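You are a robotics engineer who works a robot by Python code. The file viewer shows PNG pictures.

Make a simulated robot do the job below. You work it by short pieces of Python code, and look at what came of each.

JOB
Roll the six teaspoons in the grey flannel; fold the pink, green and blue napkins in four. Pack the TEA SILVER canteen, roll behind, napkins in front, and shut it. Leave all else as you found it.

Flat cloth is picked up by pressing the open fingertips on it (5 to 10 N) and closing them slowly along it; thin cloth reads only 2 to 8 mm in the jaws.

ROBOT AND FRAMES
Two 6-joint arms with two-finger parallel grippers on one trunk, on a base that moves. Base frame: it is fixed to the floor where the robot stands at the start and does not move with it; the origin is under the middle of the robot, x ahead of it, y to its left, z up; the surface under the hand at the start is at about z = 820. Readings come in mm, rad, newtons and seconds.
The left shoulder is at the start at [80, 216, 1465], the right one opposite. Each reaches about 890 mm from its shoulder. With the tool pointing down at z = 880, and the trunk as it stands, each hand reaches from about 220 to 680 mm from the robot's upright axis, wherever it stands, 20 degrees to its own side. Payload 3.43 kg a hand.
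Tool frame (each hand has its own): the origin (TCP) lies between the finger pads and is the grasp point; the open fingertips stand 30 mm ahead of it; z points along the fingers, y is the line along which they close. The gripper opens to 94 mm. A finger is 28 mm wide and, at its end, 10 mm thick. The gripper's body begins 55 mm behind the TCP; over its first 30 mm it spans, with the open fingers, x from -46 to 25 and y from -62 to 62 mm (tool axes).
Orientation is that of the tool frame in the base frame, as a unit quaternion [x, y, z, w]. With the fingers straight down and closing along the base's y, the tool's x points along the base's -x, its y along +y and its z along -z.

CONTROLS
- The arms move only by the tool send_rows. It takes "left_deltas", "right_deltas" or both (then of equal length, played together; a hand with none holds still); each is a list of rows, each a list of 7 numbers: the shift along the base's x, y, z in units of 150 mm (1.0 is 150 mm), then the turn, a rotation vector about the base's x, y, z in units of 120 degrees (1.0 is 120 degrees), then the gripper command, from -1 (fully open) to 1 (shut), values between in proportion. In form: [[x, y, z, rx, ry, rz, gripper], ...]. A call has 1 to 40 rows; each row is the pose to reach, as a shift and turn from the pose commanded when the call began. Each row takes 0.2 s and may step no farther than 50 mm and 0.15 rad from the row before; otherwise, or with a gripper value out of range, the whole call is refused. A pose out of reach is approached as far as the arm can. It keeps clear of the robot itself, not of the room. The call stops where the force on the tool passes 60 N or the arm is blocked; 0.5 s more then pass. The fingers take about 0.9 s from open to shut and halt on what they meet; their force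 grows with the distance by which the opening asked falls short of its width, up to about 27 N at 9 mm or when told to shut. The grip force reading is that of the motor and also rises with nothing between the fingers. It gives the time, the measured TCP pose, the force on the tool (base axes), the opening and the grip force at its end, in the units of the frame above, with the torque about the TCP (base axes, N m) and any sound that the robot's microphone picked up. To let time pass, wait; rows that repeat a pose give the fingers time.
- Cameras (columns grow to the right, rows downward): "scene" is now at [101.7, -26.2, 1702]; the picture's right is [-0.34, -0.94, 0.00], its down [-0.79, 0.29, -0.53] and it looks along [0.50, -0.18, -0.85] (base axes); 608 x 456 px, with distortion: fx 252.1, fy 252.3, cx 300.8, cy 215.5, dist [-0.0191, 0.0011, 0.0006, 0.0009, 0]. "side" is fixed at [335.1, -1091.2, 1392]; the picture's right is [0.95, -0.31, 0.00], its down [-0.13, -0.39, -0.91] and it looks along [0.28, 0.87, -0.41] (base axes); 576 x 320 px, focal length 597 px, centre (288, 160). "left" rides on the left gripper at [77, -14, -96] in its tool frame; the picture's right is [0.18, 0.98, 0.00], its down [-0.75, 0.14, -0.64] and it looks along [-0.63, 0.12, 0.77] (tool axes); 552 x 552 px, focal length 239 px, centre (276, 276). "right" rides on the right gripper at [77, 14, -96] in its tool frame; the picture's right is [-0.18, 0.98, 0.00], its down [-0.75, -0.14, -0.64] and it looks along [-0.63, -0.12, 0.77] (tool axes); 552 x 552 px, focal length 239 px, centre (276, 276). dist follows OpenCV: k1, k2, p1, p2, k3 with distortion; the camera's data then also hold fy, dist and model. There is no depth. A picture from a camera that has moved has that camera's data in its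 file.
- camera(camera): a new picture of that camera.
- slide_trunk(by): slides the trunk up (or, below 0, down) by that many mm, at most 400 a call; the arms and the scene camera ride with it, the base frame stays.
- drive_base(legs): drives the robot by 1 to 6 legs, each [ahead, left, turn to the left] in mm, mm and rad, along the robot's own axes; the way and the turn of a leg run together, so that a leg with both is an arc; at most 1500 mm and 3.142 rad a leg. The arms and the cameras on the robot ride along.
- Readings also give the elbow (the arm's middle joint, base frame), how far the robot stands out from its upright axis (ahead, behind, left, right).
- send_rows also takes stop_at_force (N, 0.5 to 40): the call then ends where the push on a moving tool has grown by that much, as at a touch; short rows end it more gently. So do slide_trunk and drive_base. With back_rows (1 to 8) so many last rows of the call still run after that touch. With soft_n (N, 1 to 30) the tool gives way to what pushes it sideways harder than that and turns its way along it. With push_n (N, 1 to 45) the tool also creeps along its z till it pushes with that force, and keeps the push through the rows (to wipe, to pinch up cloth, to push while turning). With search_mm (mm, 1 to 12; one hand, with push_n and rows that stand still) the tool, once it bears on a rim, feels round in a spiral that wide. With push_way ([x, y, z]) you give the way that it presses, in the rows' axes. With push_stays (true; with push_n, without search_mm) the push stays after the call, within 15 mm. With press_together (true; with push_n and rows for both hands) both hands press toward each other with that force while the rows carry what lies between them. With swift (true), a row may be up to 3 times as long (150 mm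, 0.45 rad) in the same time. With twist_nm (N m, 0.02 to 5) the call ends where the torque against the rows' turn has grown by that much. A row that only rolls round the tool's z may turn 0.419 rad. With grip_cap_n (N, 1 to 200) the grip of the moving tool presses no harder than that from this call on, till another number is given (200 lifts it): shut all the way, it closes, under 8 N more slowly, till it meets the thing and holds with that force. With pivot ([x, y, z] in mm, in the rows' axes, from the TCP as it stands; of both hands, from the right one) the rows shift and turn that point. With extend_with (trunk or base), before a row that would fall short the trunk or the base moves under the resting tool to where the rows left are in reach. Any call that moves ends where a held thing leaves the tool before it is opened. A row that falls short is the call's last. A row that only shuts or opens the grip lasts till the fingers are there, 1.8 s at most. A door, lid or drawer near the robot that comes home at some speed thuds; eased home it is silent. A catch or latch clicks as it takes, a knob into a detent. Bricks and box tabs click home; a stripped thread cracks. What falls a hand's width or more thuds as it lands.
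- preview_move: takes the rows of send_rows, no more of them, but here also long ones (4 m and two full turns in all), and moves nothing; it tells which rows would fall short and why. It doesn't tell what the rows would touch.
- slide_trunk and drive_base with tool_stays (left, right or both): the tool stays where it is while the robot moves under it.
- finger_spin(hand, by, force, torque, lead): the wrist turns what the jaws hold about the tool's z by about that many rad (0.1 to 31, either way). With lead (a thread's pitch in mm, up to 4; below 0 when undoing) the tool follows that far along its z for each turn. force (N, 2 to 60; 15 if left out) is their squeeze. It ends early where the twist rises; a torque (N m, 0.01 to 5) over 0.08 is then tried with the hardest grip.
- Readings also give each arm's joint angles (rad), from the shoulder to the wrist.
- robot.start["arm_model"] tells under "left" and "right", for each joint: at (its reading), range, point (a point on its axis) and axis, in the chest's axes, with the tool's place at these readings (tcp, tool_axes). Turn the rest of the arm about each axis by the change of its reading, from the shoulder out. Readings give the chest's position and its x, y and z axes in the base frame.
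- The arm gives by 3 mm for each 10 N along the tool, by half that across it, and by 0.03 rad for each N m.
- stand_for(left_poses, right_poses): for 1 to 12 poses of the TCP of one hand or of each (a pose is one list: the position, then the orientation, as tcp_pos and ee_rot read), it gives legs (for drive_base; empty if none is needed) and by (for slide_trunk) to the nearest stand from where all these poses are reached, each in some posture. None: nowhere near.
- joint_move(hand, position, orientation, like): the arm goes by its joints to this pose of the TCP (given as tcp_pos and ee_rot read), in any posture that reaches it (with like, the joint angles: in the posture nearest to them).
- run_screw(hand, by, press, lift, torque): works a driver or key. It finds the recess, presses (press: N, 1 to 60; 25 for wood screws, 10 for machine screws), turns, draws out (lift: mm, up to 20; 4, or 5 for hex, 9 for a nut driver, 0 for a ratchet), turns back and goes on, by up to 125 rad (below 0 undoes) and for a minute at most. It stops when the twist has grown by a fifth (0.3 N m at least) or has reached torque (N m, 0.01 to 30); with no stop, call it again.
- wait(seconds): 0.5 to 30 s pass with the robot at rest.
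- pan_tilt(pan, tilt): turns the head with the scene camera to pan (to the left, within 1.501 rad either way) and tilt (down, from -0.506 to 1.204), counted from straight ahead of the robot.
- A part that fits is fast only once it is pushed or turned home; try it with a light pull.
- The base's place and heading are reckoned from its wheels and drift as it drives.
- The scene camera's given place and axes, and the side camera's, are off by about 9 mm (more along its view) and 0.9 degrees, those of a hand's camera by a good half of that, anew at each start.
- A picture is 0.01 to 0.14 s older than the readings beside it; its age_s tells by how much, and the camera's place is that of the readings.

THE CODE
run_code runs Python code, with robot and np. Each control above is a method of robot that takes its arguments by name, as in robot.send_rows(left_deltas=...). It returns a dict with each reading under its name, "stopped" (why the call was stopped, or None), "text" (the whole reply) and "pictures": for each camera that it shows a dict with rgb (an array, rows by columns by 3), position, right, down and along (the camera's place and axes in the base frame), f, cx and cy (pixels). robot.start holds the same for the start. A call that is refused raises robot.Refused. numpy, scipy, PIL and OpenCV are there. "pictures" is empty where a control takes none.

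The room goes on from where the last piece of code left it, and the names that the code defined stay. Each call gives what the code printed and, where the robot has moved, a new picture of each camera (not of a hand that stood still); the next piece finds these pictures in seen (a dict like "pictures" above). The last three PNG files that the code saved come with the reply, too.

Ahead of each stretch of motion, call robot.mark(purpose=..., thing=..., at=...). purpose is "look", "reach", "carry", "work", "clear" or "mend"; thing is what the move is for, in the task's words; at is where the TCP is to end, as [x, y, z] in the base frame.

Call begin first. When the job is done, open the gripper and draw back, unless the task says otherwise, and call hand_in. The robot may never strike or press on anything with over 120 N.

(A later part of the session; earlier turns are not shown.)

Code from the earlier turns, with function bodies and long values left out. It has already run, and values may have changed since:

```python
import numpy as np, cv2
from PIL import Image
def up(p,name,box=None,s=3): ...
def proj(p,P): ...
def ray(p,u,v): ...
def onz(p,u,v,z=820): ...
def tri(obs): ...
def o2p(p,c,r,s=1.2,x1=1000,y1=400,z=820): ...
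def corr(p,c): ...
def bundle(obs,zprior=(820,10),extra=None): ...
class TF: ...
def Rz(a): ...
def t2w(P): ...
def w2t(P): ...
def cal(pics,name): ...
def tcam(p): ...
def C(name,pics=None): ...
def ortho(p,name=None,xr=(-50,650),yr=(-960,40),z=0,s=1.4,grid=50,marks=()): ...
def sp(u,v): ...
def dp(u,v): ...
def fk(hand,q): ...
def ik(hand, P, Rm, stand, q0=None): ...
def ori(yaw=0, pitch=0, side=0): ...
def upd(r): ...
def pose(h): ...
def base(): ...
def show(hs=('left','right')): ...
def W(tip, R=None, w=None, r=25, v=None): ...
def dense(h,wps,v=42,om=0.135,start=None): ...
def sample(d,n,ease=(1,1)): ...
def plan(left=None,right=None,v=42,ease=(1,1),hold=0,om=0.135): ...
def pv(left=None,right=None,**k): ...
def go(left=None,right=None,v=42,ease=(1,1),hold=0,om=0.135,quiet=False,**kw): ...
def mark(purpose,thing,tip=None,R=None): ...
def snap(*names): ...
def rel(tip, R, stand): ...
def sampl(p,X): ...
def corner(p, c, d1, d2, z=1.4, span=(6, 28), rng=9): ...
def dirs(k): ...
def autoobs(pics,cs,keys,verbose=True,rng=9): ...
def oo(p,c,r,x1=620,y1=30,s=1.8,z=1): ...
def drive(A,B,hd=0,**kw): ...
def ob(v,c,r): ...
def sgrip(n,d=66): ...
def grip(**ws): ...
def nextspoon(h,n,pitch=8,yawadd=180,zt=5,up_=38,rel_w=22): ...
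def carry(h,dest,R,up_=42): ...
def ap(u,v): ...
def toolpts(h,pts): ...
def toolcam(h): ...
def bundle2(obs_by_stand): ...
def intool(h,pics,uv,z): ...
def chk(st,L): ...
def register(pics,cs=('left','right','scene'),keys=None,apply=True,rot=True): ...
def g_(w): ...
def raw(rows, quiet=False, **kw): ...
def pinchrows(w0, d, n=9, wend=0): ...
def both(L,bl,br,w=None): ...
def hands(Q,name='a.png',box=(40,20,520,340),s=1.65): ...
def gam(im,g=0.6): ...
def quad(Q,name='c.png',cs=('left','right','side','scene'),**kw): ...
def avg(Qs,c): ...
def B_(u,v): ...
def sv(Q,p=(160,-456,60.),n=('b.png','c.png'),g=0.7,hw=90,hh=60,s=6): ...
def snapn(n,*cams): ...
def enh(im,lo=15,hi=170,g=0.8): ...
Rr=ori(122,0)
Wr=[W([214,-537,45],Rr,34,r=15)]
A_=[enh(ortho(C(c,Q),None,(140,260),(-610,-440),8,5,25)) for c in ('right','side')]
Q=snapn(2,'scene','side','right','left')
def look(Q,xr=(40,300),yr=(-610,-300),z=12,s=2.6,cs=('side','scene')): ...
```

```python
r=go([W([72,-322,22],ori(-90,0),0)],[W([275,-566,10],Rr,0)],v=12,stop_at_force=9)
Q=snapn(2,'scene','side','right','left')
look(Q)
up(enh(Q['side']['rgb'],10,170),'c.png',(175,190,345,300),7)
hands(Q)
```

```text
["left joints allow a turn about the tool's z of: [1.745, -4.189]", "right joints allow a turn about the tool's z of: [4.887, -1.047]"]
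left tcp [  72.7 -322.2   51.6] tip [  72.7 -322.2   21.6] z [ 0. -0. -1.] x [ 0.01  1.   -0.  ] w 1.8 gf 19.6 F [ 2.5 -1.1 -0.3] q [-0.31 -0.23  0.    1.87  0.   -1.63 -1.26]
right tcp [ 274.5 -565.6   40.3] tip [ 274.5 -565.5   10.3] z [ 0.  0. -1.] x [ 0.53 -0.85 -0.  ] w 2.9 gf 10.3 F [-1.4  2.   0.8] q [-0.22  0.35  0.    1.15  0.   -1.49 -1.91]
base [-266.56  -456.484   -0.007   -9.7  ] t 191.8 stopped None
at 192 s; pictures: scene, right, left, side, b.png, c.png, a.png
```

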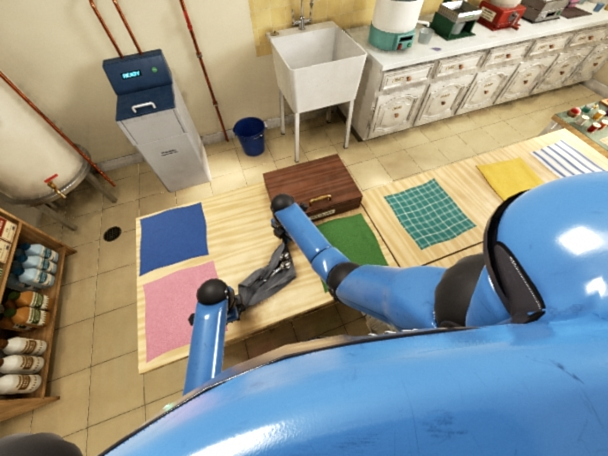

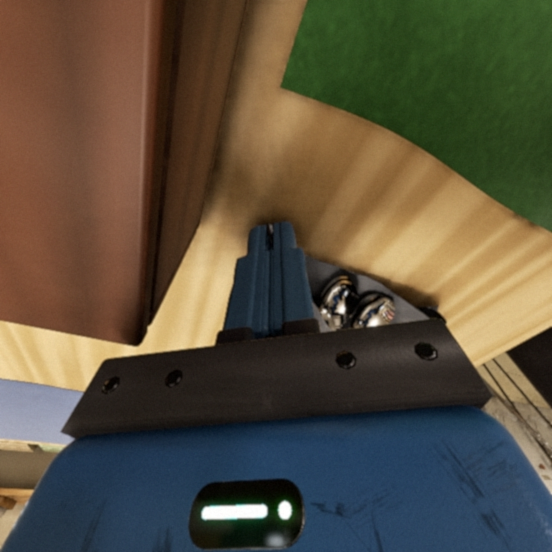

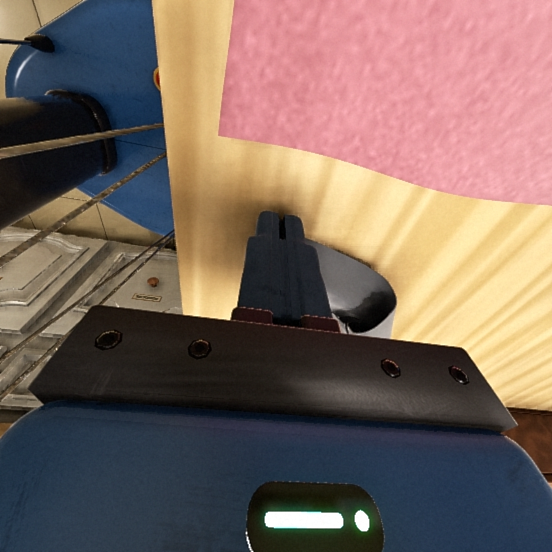

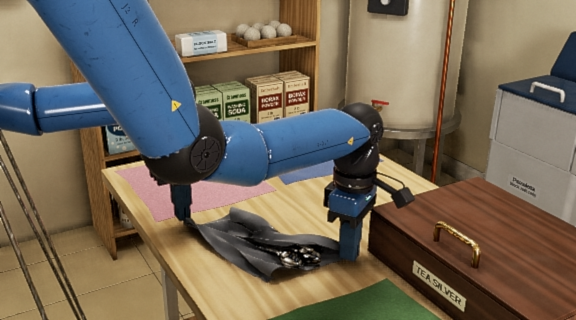

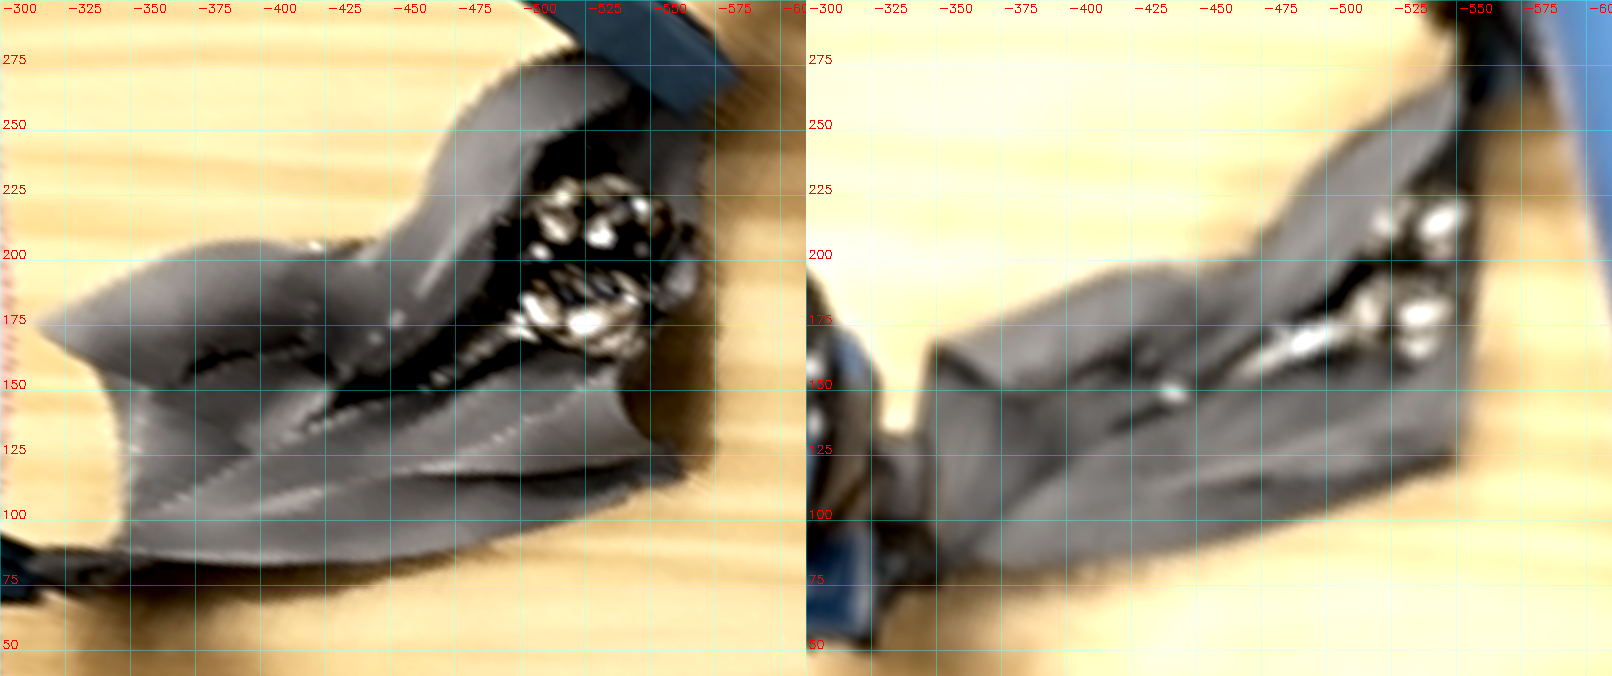

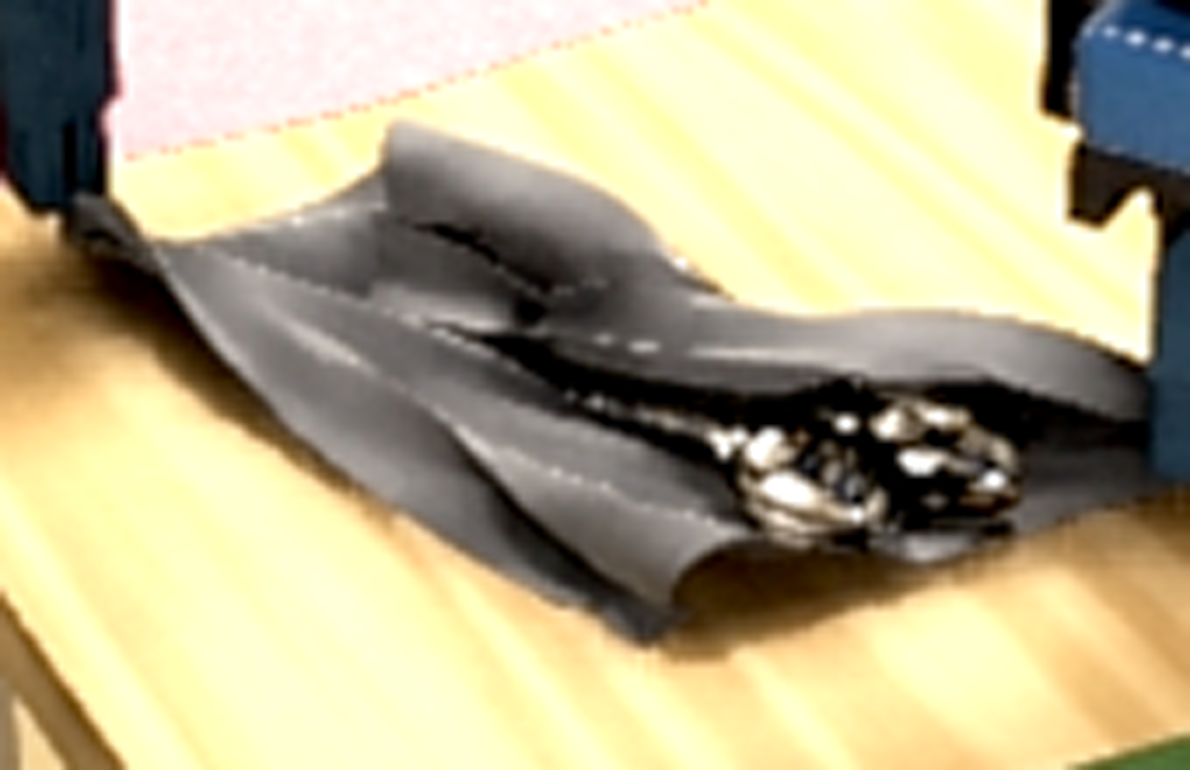

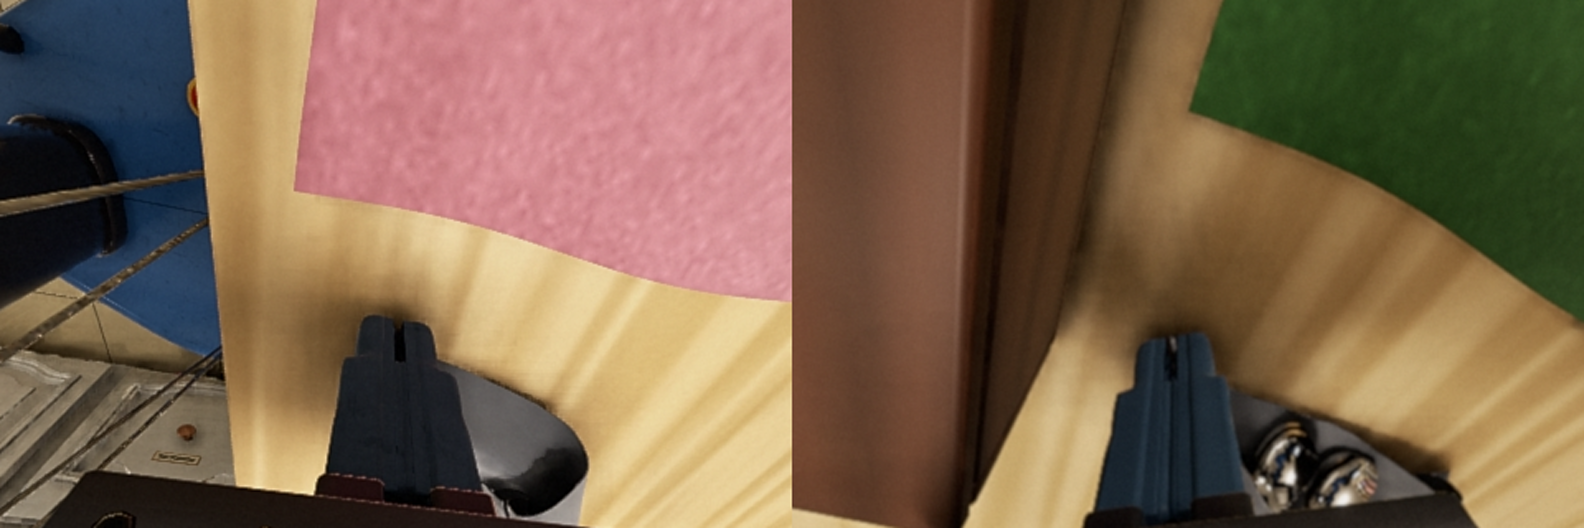

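```python
mark('mend','grey flannel',[58,-335,5],ori(-90,0))
r=go([W([58,-335,6],ori(-90,0),0)],[W([275,-566,5],Rr,0)],v=14,quiet=True)
r=grip(left=26,right=26,grip_cap_n=200)
r=go([W([56,-334,45],ori(-90,0),26,r=25),W([110,-385,110],ori(-90,0),26)],[W([275,-566,50],Rr,26,r=25),W([110,-540,125],ori(90,0),26)])
Q=snapn(3,'scene','side','right','left')
def look4(Q,xr=(20,310),yr=(-610,-300),z=10,s=2.5,name='b.png',cs=('left','right','side','scene'),lo=10,hi=200):
    A_=[enh(ortho(C(c,Q),None,xr,yr,z,s,25),lo,hi) for c in cs]
    Image.fromarray(np.vstack([np.hstack(A_[:2]),np.hstack(A_[2:])]) if len(cs)==4 else np.hstack(A_)).save(name)
look4(Q)
up(enh(Q['side']['rgb'],10,170),'c.png',(175,190,355,300),7)
```

```text
["left joints allow a turn about the tool's z of: [1.745, -4.189]", "right joints allow a turn about the tool's z of: [4.887, -1.047]"]
['left_mean force: [0.64, -0.9, 0.75]', 'right_mean force: [0.27, 0.48, 0.93]']
left tcp [  57.9 -335.1   35.9] tip [  57.8 -335.1    5.9] z [-0.  0. -1.] x [-0.  1.  0.] w 25.7 gf 0.1 F [ 0.1 -0.6  0.8] q [-0.38 -0.25  0.    1.83  0.   -1.58 -1.19]
right tcp [ 275.7 -566.2   35.2] tip [ 275.6 -566.3    5.2] z [-0. -0. -1.] x [ 0.53 -0.85  0.  ] w 25.7 gf 0.1 F [0.8 0.4 1.1] q [-0.22  0.36  0.    1.12 -0.   -1.48 -1.91]
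base [-266.56  -456.484   -0.007   -9.7  ] t 193.8 stopped None
["left joints allow a turn about the tool's z of: [1.745, -4.014]", "right joints allow a turn about the tool's z of: [4.014, -1.745]"]
left tcp [ 109.8 -385.5  140.7] tip [ 109.9 -385.4  110.7] z [ 0.  0. -1.] x [-0.  1.  0.] w 25.7 gf 0.1 F [-1.  -1.   0.2] q [-0.46 -0.05  0.    1.97  0.   -1.92 -1.1 ]
right tcp [ 109.5 -539.9  155.1] tip [ 109.6 -540.   125.1] z [ 0. -0. -1.] x [ 0. -1.  0.] w 25.7 gf 0.1 F [-0.2 -0.2 -1.3] q [-0.42 -0.06  0.    2.03 -0.   -1.97 -1.16]
base [-266.56  -456.484   -0.007   -9.7  ] t 195.7 stopped None
at 196 s; pictures: scene, right, left, side, b.png, c.png
```

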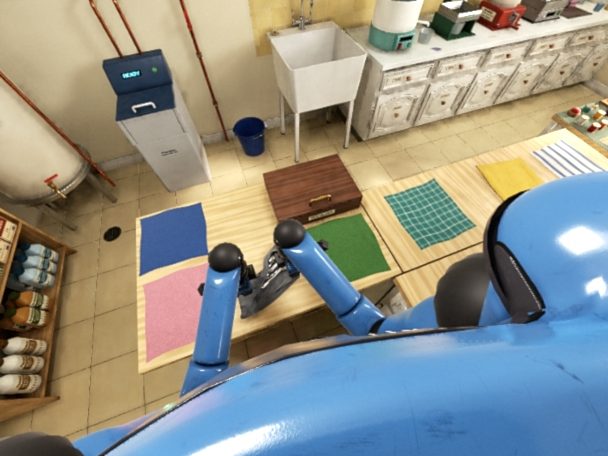

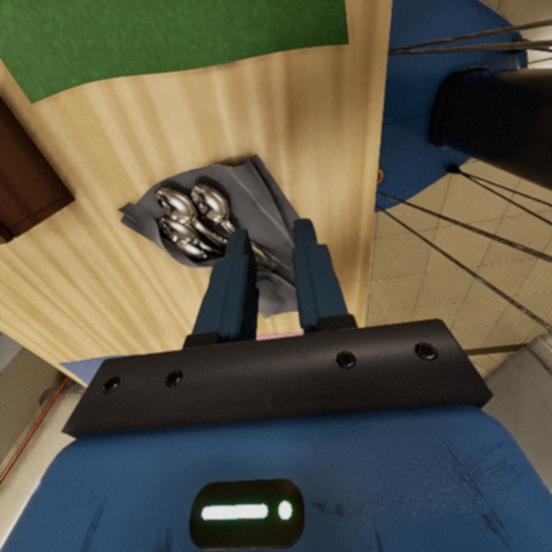

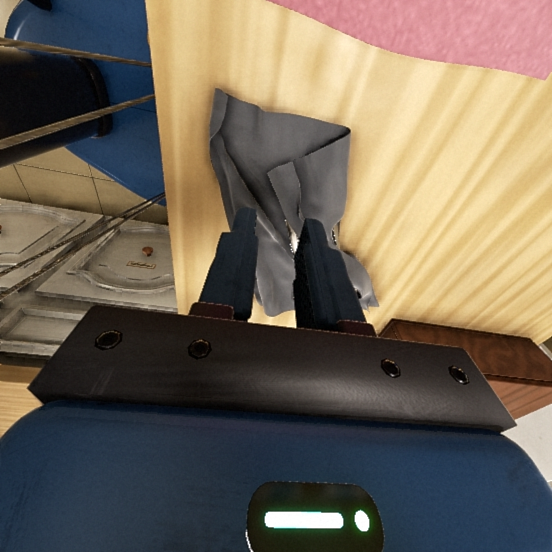

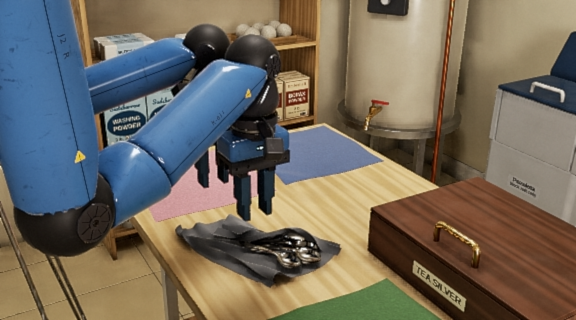

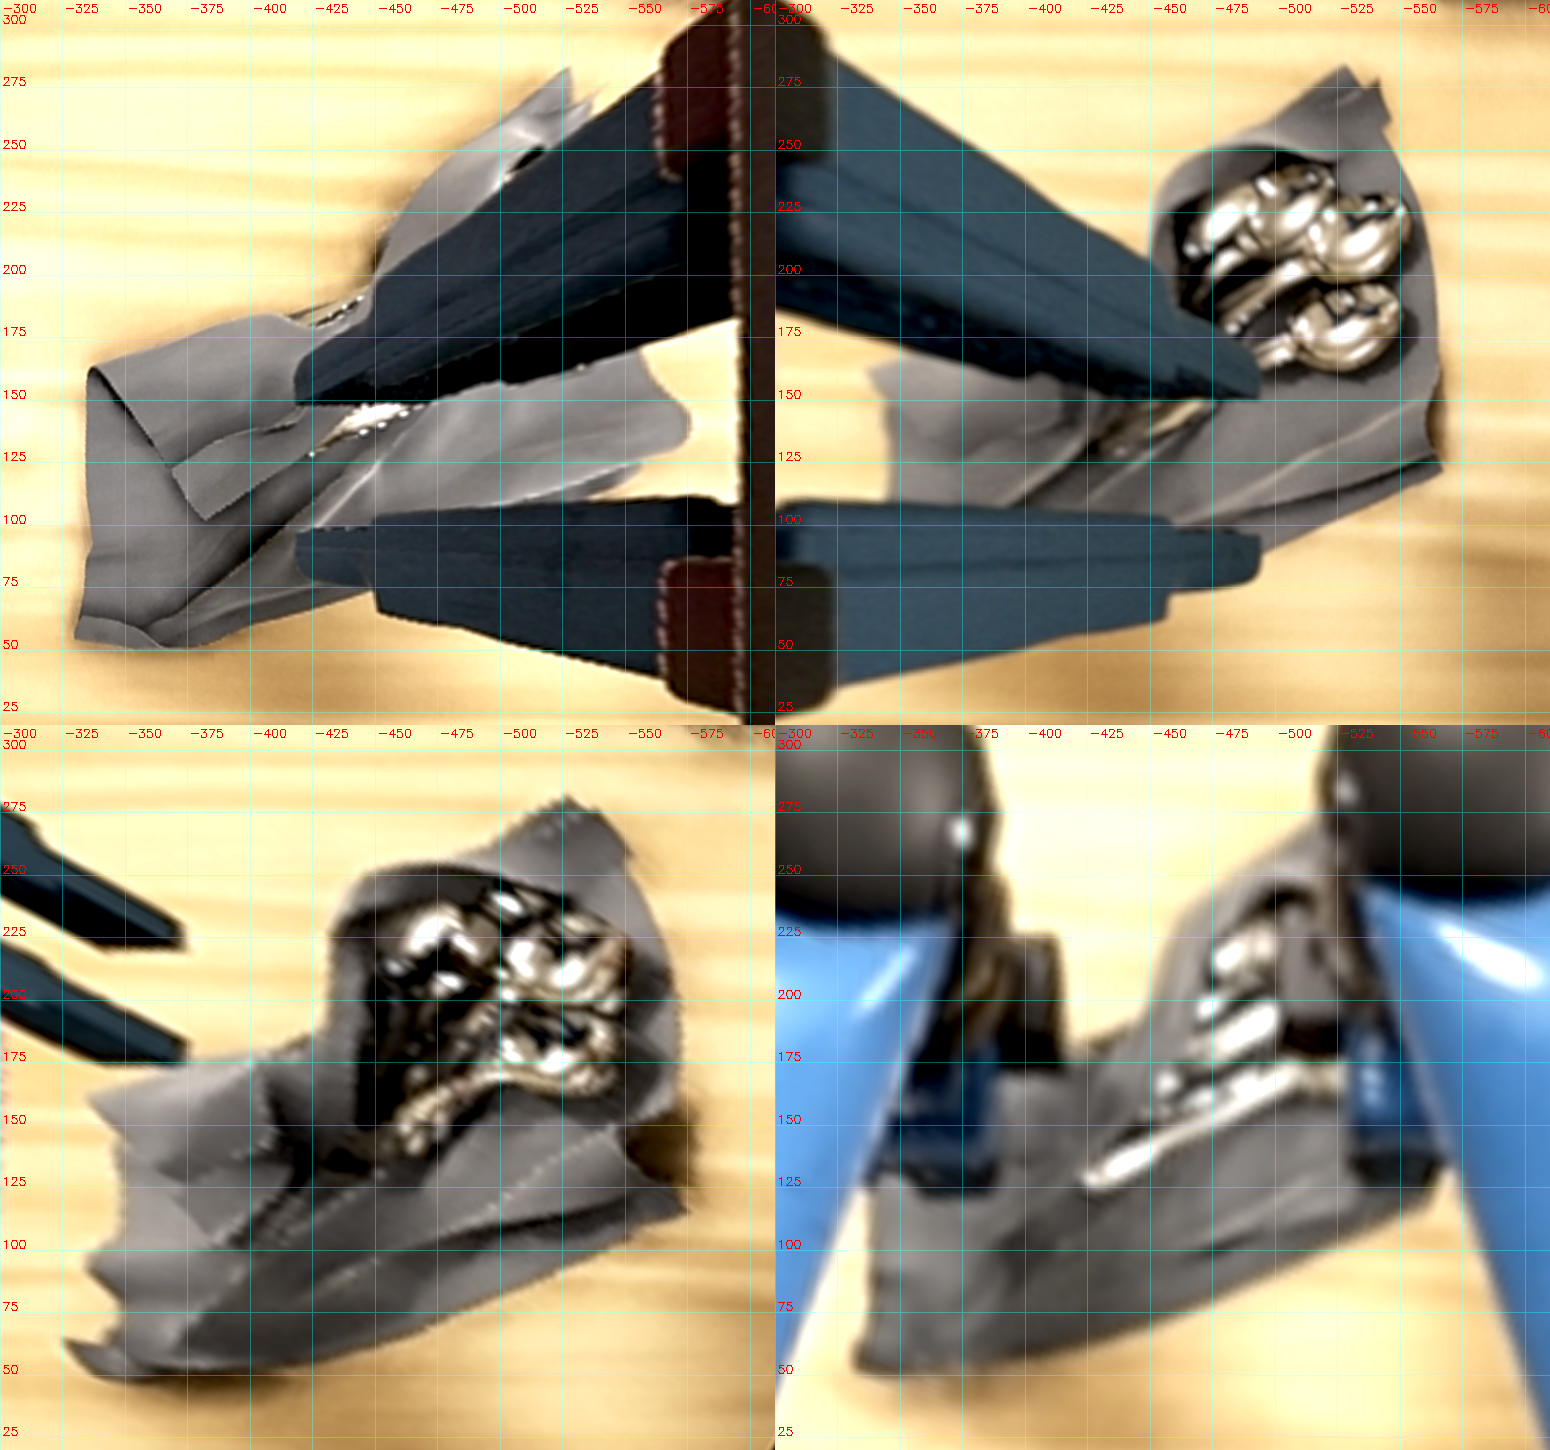

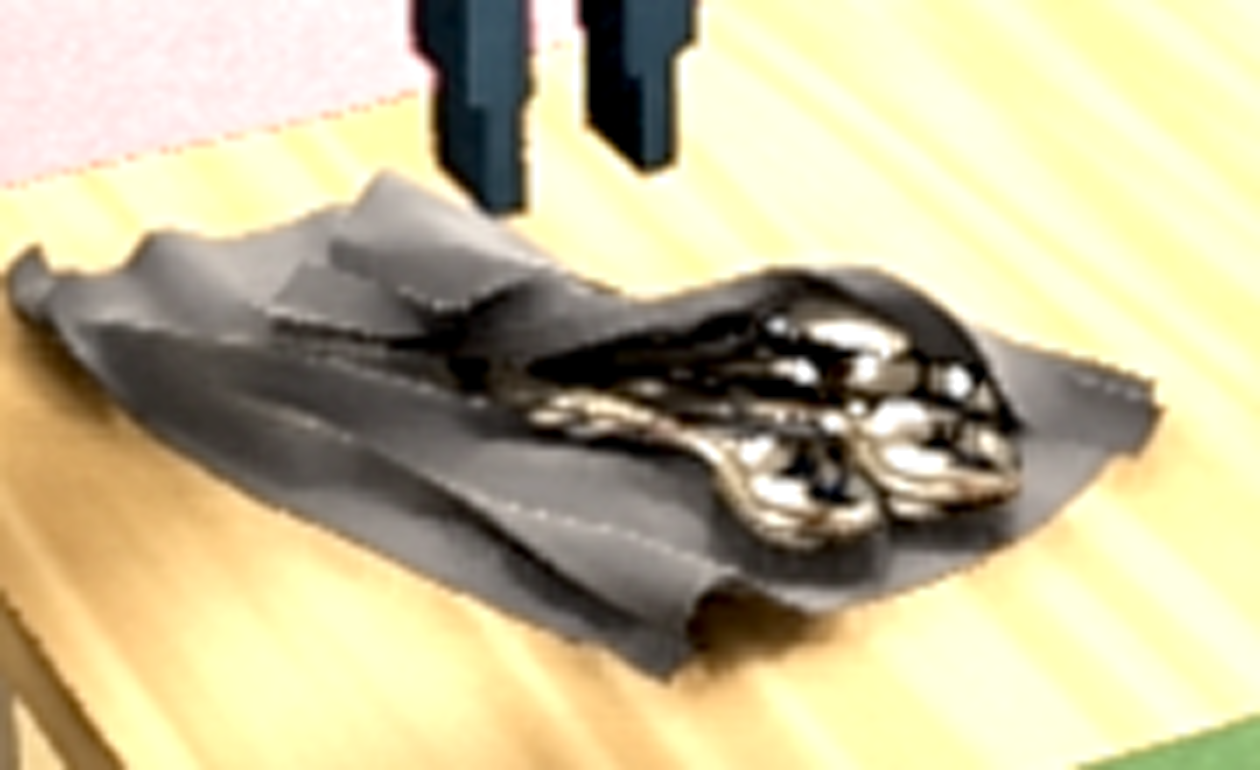

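```python
up(enh(Q['left']['rgb'],10,170),'a.png',(200,80,390,320),5)
up(enh(Q['right']['rgb'],10,200),'b.png',(110,145,330,320),6)
```

```text
at 196 s; pictures: a.png, b.png
```

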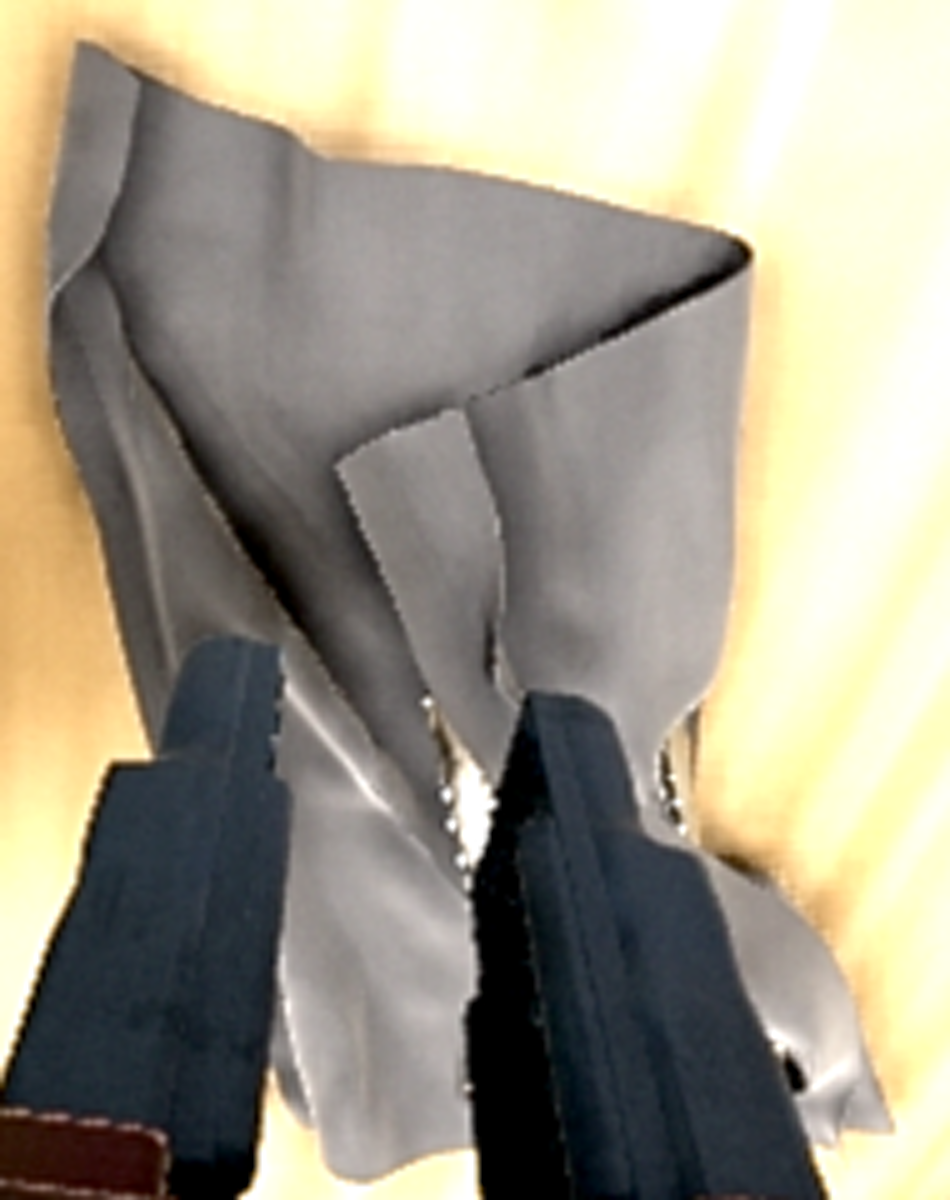

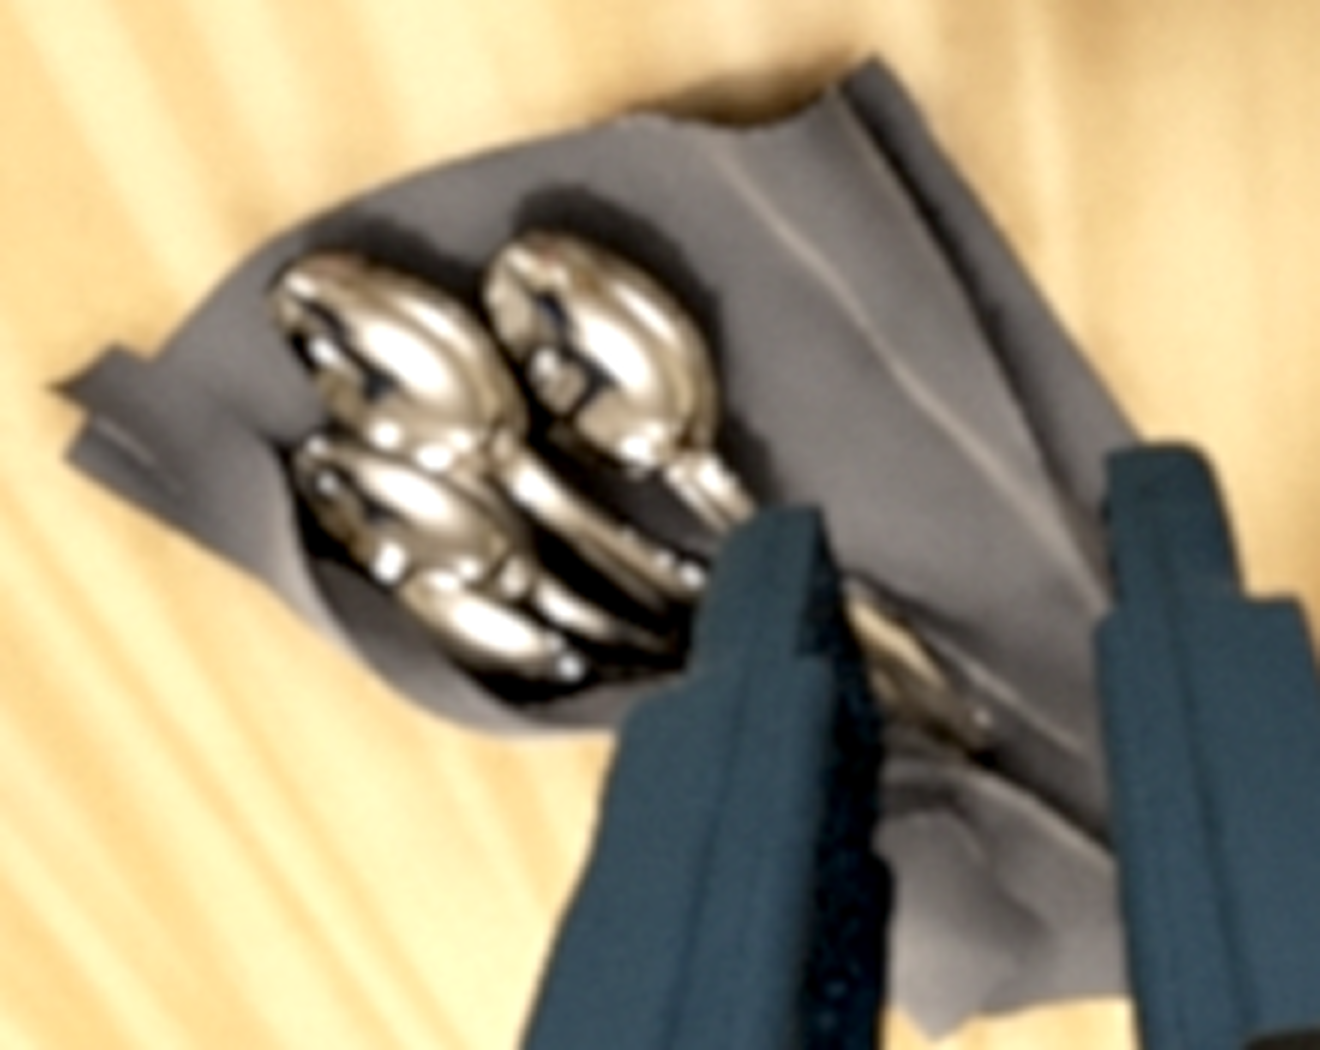

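```python
cl,cr,cd,cs=[C(c,Q) for c in('left','right','side','scene')]
print('hem fold',tri([(cl,267,172.4),(cd,213.3,234.6)]))
print('hem free',tri([(cl,293,161),(cd,218.6,227.9)]))
print('far fold',tri([(cl,350,130),(cd,175+385/7,190+172/7)]))
print('NR corner',tri([(cr,110+876/6,145+55/6),(cd,175+672/7,190+683/7)]))
print('NR ridge',tri([(cr,110+640/6,145+115/6),(cd,175+720/7,190+578/7)]))
print('FR corner',tri([(cr,110+50/6,145+388/6),(cd,175+1163/7,190+405/7)]))
print('NL',tri([(cl,200+78/5,80+42/5),(cd,175+8/7,190+272/7)]))
```

```text
hem fold (array([ 103.09 , -382.893,    7.229]), [array([1.3, 0.8]), array([-0.8,  0.2])])
hem free (array([ 122.302, -368.086,    8.273]), [array([-0.4, -0.2]), array([ 0.2, -0.1])])
far fold (array([ 161.508, -335.936,    9.733]), [array([-1.1, -0.7]), array([ 0.5, -0.2])])
NR corner (array([ 122.308, -565.132,    1.072]), [array([0.1, 0.1]), array([0.1, 0. ])])
NR ridge (array([ 146.558, -564.746,   23.332]), [array([11.9,  2.2]), array([ 6.4, -1.3])])
FR corner (array([ 273.485, -542.874,   14.823]), [array([ 0.8, -0.2]), array([ 0.3, -0.3])])
NL (array([  53.886, -330.256,    6.772]), [array([0.1, 0.1]), array([-0.1, -0. ])])
at 196 s; pictures: none, as the robot has not moved
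```

```python
Rl=ori(-63,0);Rr=ori(108,0)
mark('mend','grey flannel',[119,-385,3.2],Rl)
r=go([W([119,-385,40],Rl,28,r=15),W([119,-385,3.2],Rl,28,v=22)],[W([124,-550,40],Rr,0,r=15),W([124,-550,3.5],Rr,0,v=22)])
r=raw({'left':[(0,0,0,18),(0,0,0,9),(0,0,0,0)]})
Q=snapn(2,'side','right','left')
hands(Q,box=(100,100,450,340),s=2.3)
up(enh(Q['side']['rgb'],10,170),'c.png',(165,190,355,300),6)
```

```text
["left joints allow a turn about the tool's z of: [2.269, -3.665]", "right joints allow a turn about the tool's z of: [4.538, -1.396]"]
left tcp [ 118.9 -384.2   33. ] tip [ 118.9 -384.2    3. ] z [ 0.  0. -1.] x [-0.45  0.89  0.  ] w 18.2 gf 0.2 F [ 1.3 -0.2  0.6] q [-0.45 -0.05  0.    1.63 -0.   -1.58 -0.65]
right tcp [ 124.  -550.2   33.4] tip [ 124.  -550.3    3.4] z [ 0. -0. -1.] x [ 0.31 -0.95  0.  ] w 0.0 gf 18.4 F [ 1.1 -0.1  0. ] q [-0.37 -0.06  0.    1.65 -0.   -1.58 -1.52]
base [-266.56  -456.484   -0.007   -9.7  ] t 198.2 stopped None
['left_mean force: [1.37, 0.02, 0.86]', 'right_mean force: [0.94, 0.07, 0.0]']
left tcp [ 118.8 -385.    33.2] tip [ 118.8 -385.     3.2] z [ 0.  0. -1.] x [-0.45  0.89  0.  ] w 3.1 gf 26.6 F [ 1.1 -1.   1.8] q [-0.45 -0.05  0.    1.63 -0.   -1.58 -0.65]
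base [-266.56  -456.484   -0.007   -9.7  ] t 205.2 stopped None
at 205 s; pictures: scene, right, left, side, a.png, c.png
```

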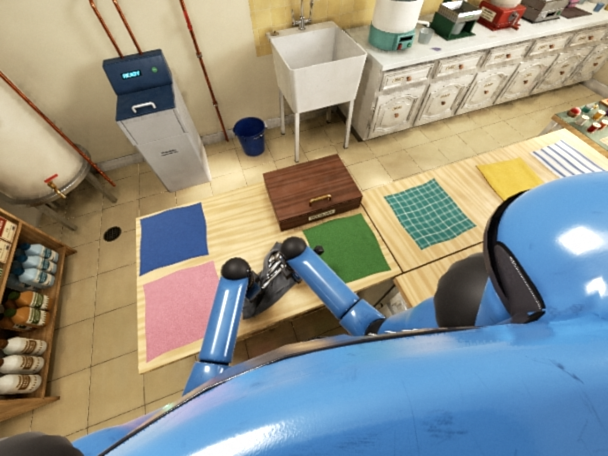

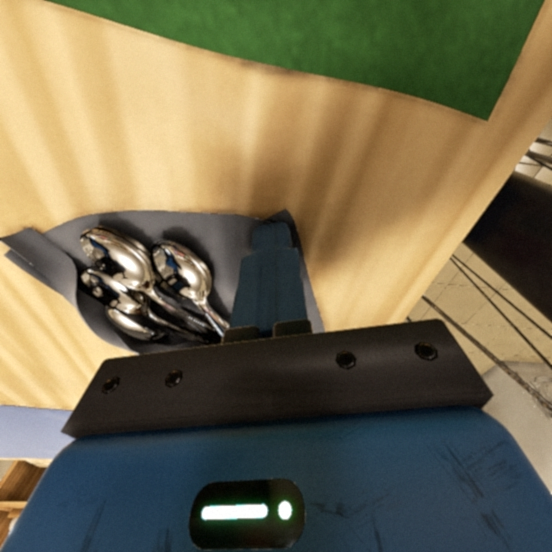

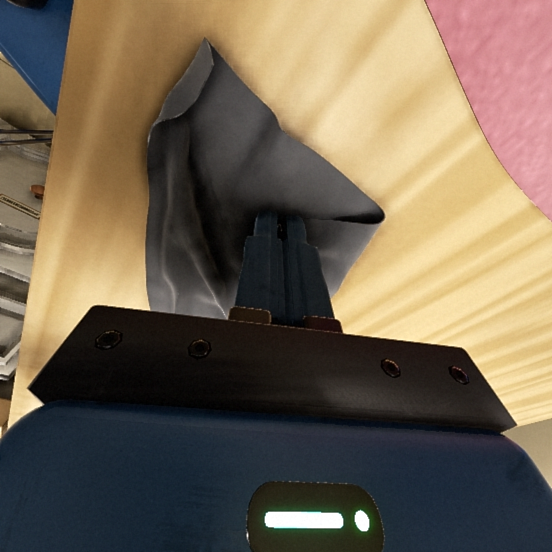

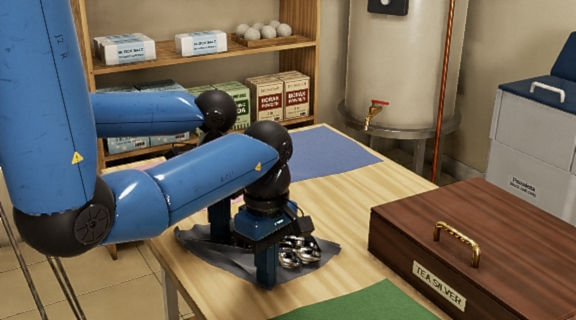

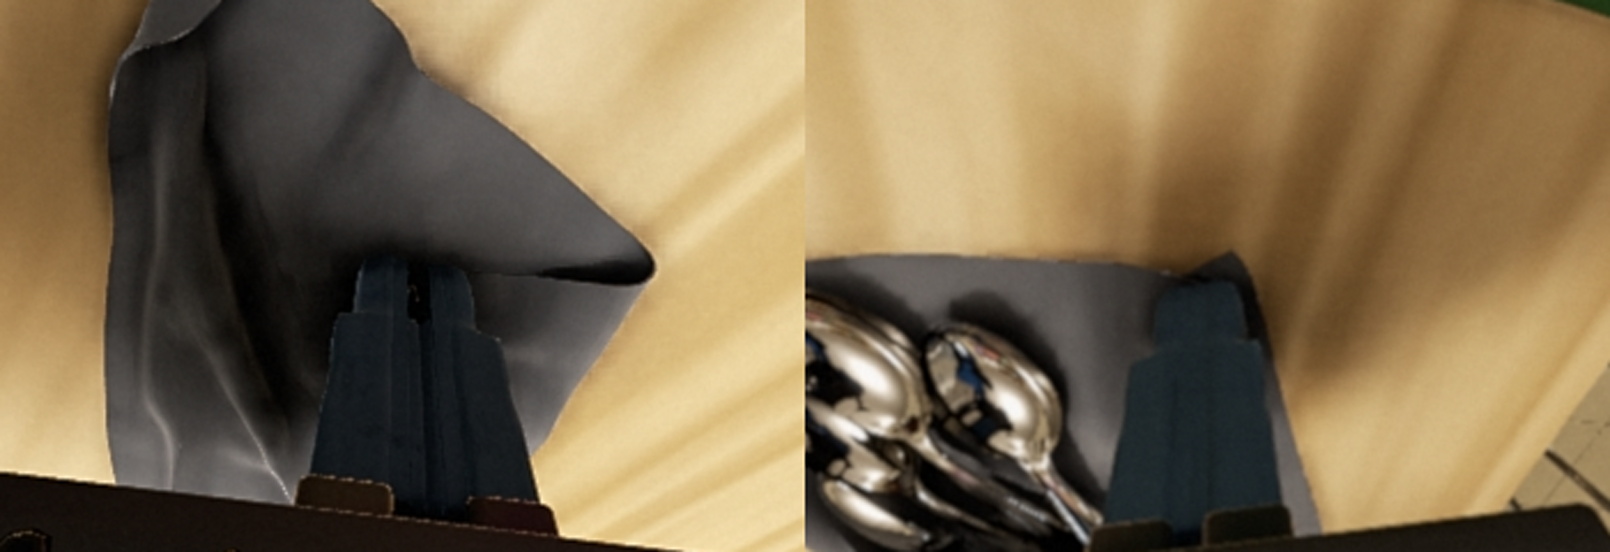

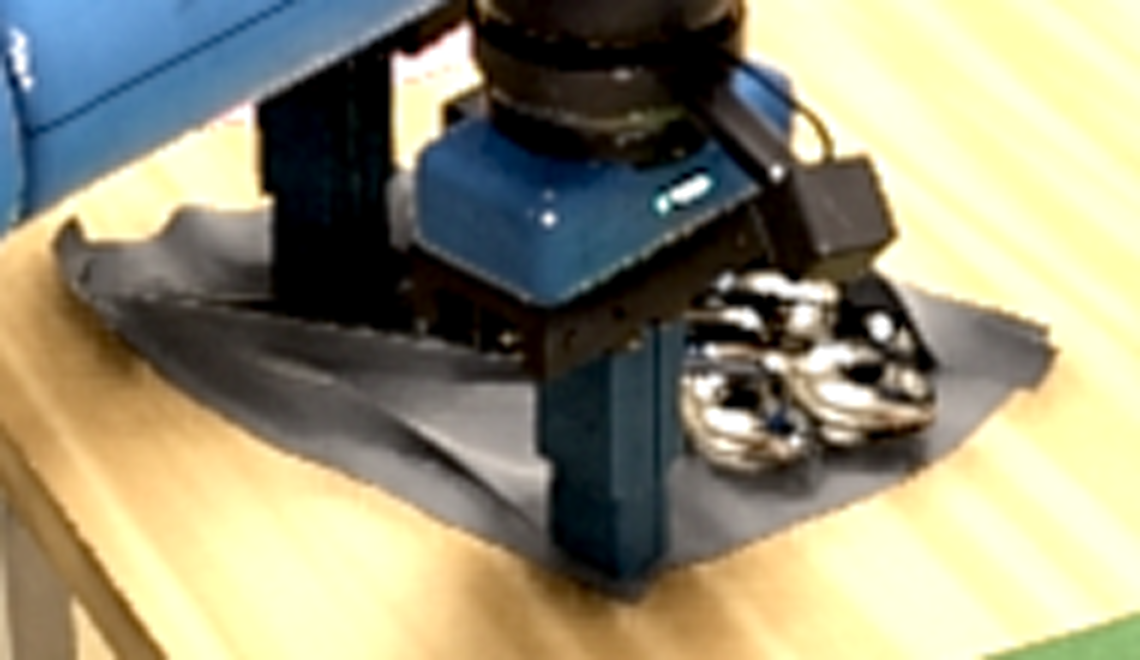

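```python
mark('mend','grey flannel',[72,-566,2],Rr)
rows=[(0,0,0,0)]*2+[(-52*t,-16*t,0,0) for t in np.linspace(0,1,8)[1:]]
r=raw({'right':rows},push_n=7,push_stays=True)
mark('mend','grey flannel',[235,-345,25],Rl)
r=go([W([130,-378,35],Rl,0,r=20),W([185,-358,50],ori(-75,0),0,r=25),W([235,-345,28],ori(-90,0),0)],None,v=20)
show(('right',))
Q=snapn(2,'side','scene','right','left')
look4(Q,xr=(20,320))
up(enh(Q['side']['rgb'],10,170),'c.png',(165,185,355,305),6)
```

```text
['right_still pressing with: 7']
right tcp [  73.7 -565.4   32.6] tip [  74.  -565.5    2.6] z [ 0.01 -0.   -1.  ] x [ 0.31 -0.95  0.  ] w 0.0 gf 18.7 F [3.9 1.  8.6] q [-0.38 -0.21  0.    1.78 -0.   -1.57 -1.5 ]
base [-266.56  -456.484   -0.007   -9.7  ] t 207.5 stopped None
['right_still pressing with: 7', "left joints allow a turn about the tool's z of: [1.571, -4.189]"]
left tcp [ 236.1 -344.9   57.8] tip [ 236.  -345.    27.8] z [-0.   -0.01 -1.  ] x [-0.    1.   -0.01] w 3.1 gf 27.5 F [-0.  -0.2  0.9] q [-0.25  0.22  0.    1.38  0.   -1.6  -1.32]
base [-266.56  -456.484   -0.007   -9.7  ] t 209.6 stopped None
right tcp [  72.9 -565.4   32.7] tip [  73.  -565.5    2.7] z [ 0. -0. -1.] x [ 0.31 -0.95  0.01] w 0.0 gf 18.6 F [2.6 0.8 6.4] q [-0.38 -0.21  0.    1.79 -0.   -1.57 -1.5 ]
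base [-266.56  -456.484   -0.007   -9.7  ] t 209.6 stopped None
at 210 s; pictures: scene, right, left, side, b.png, c.png
```

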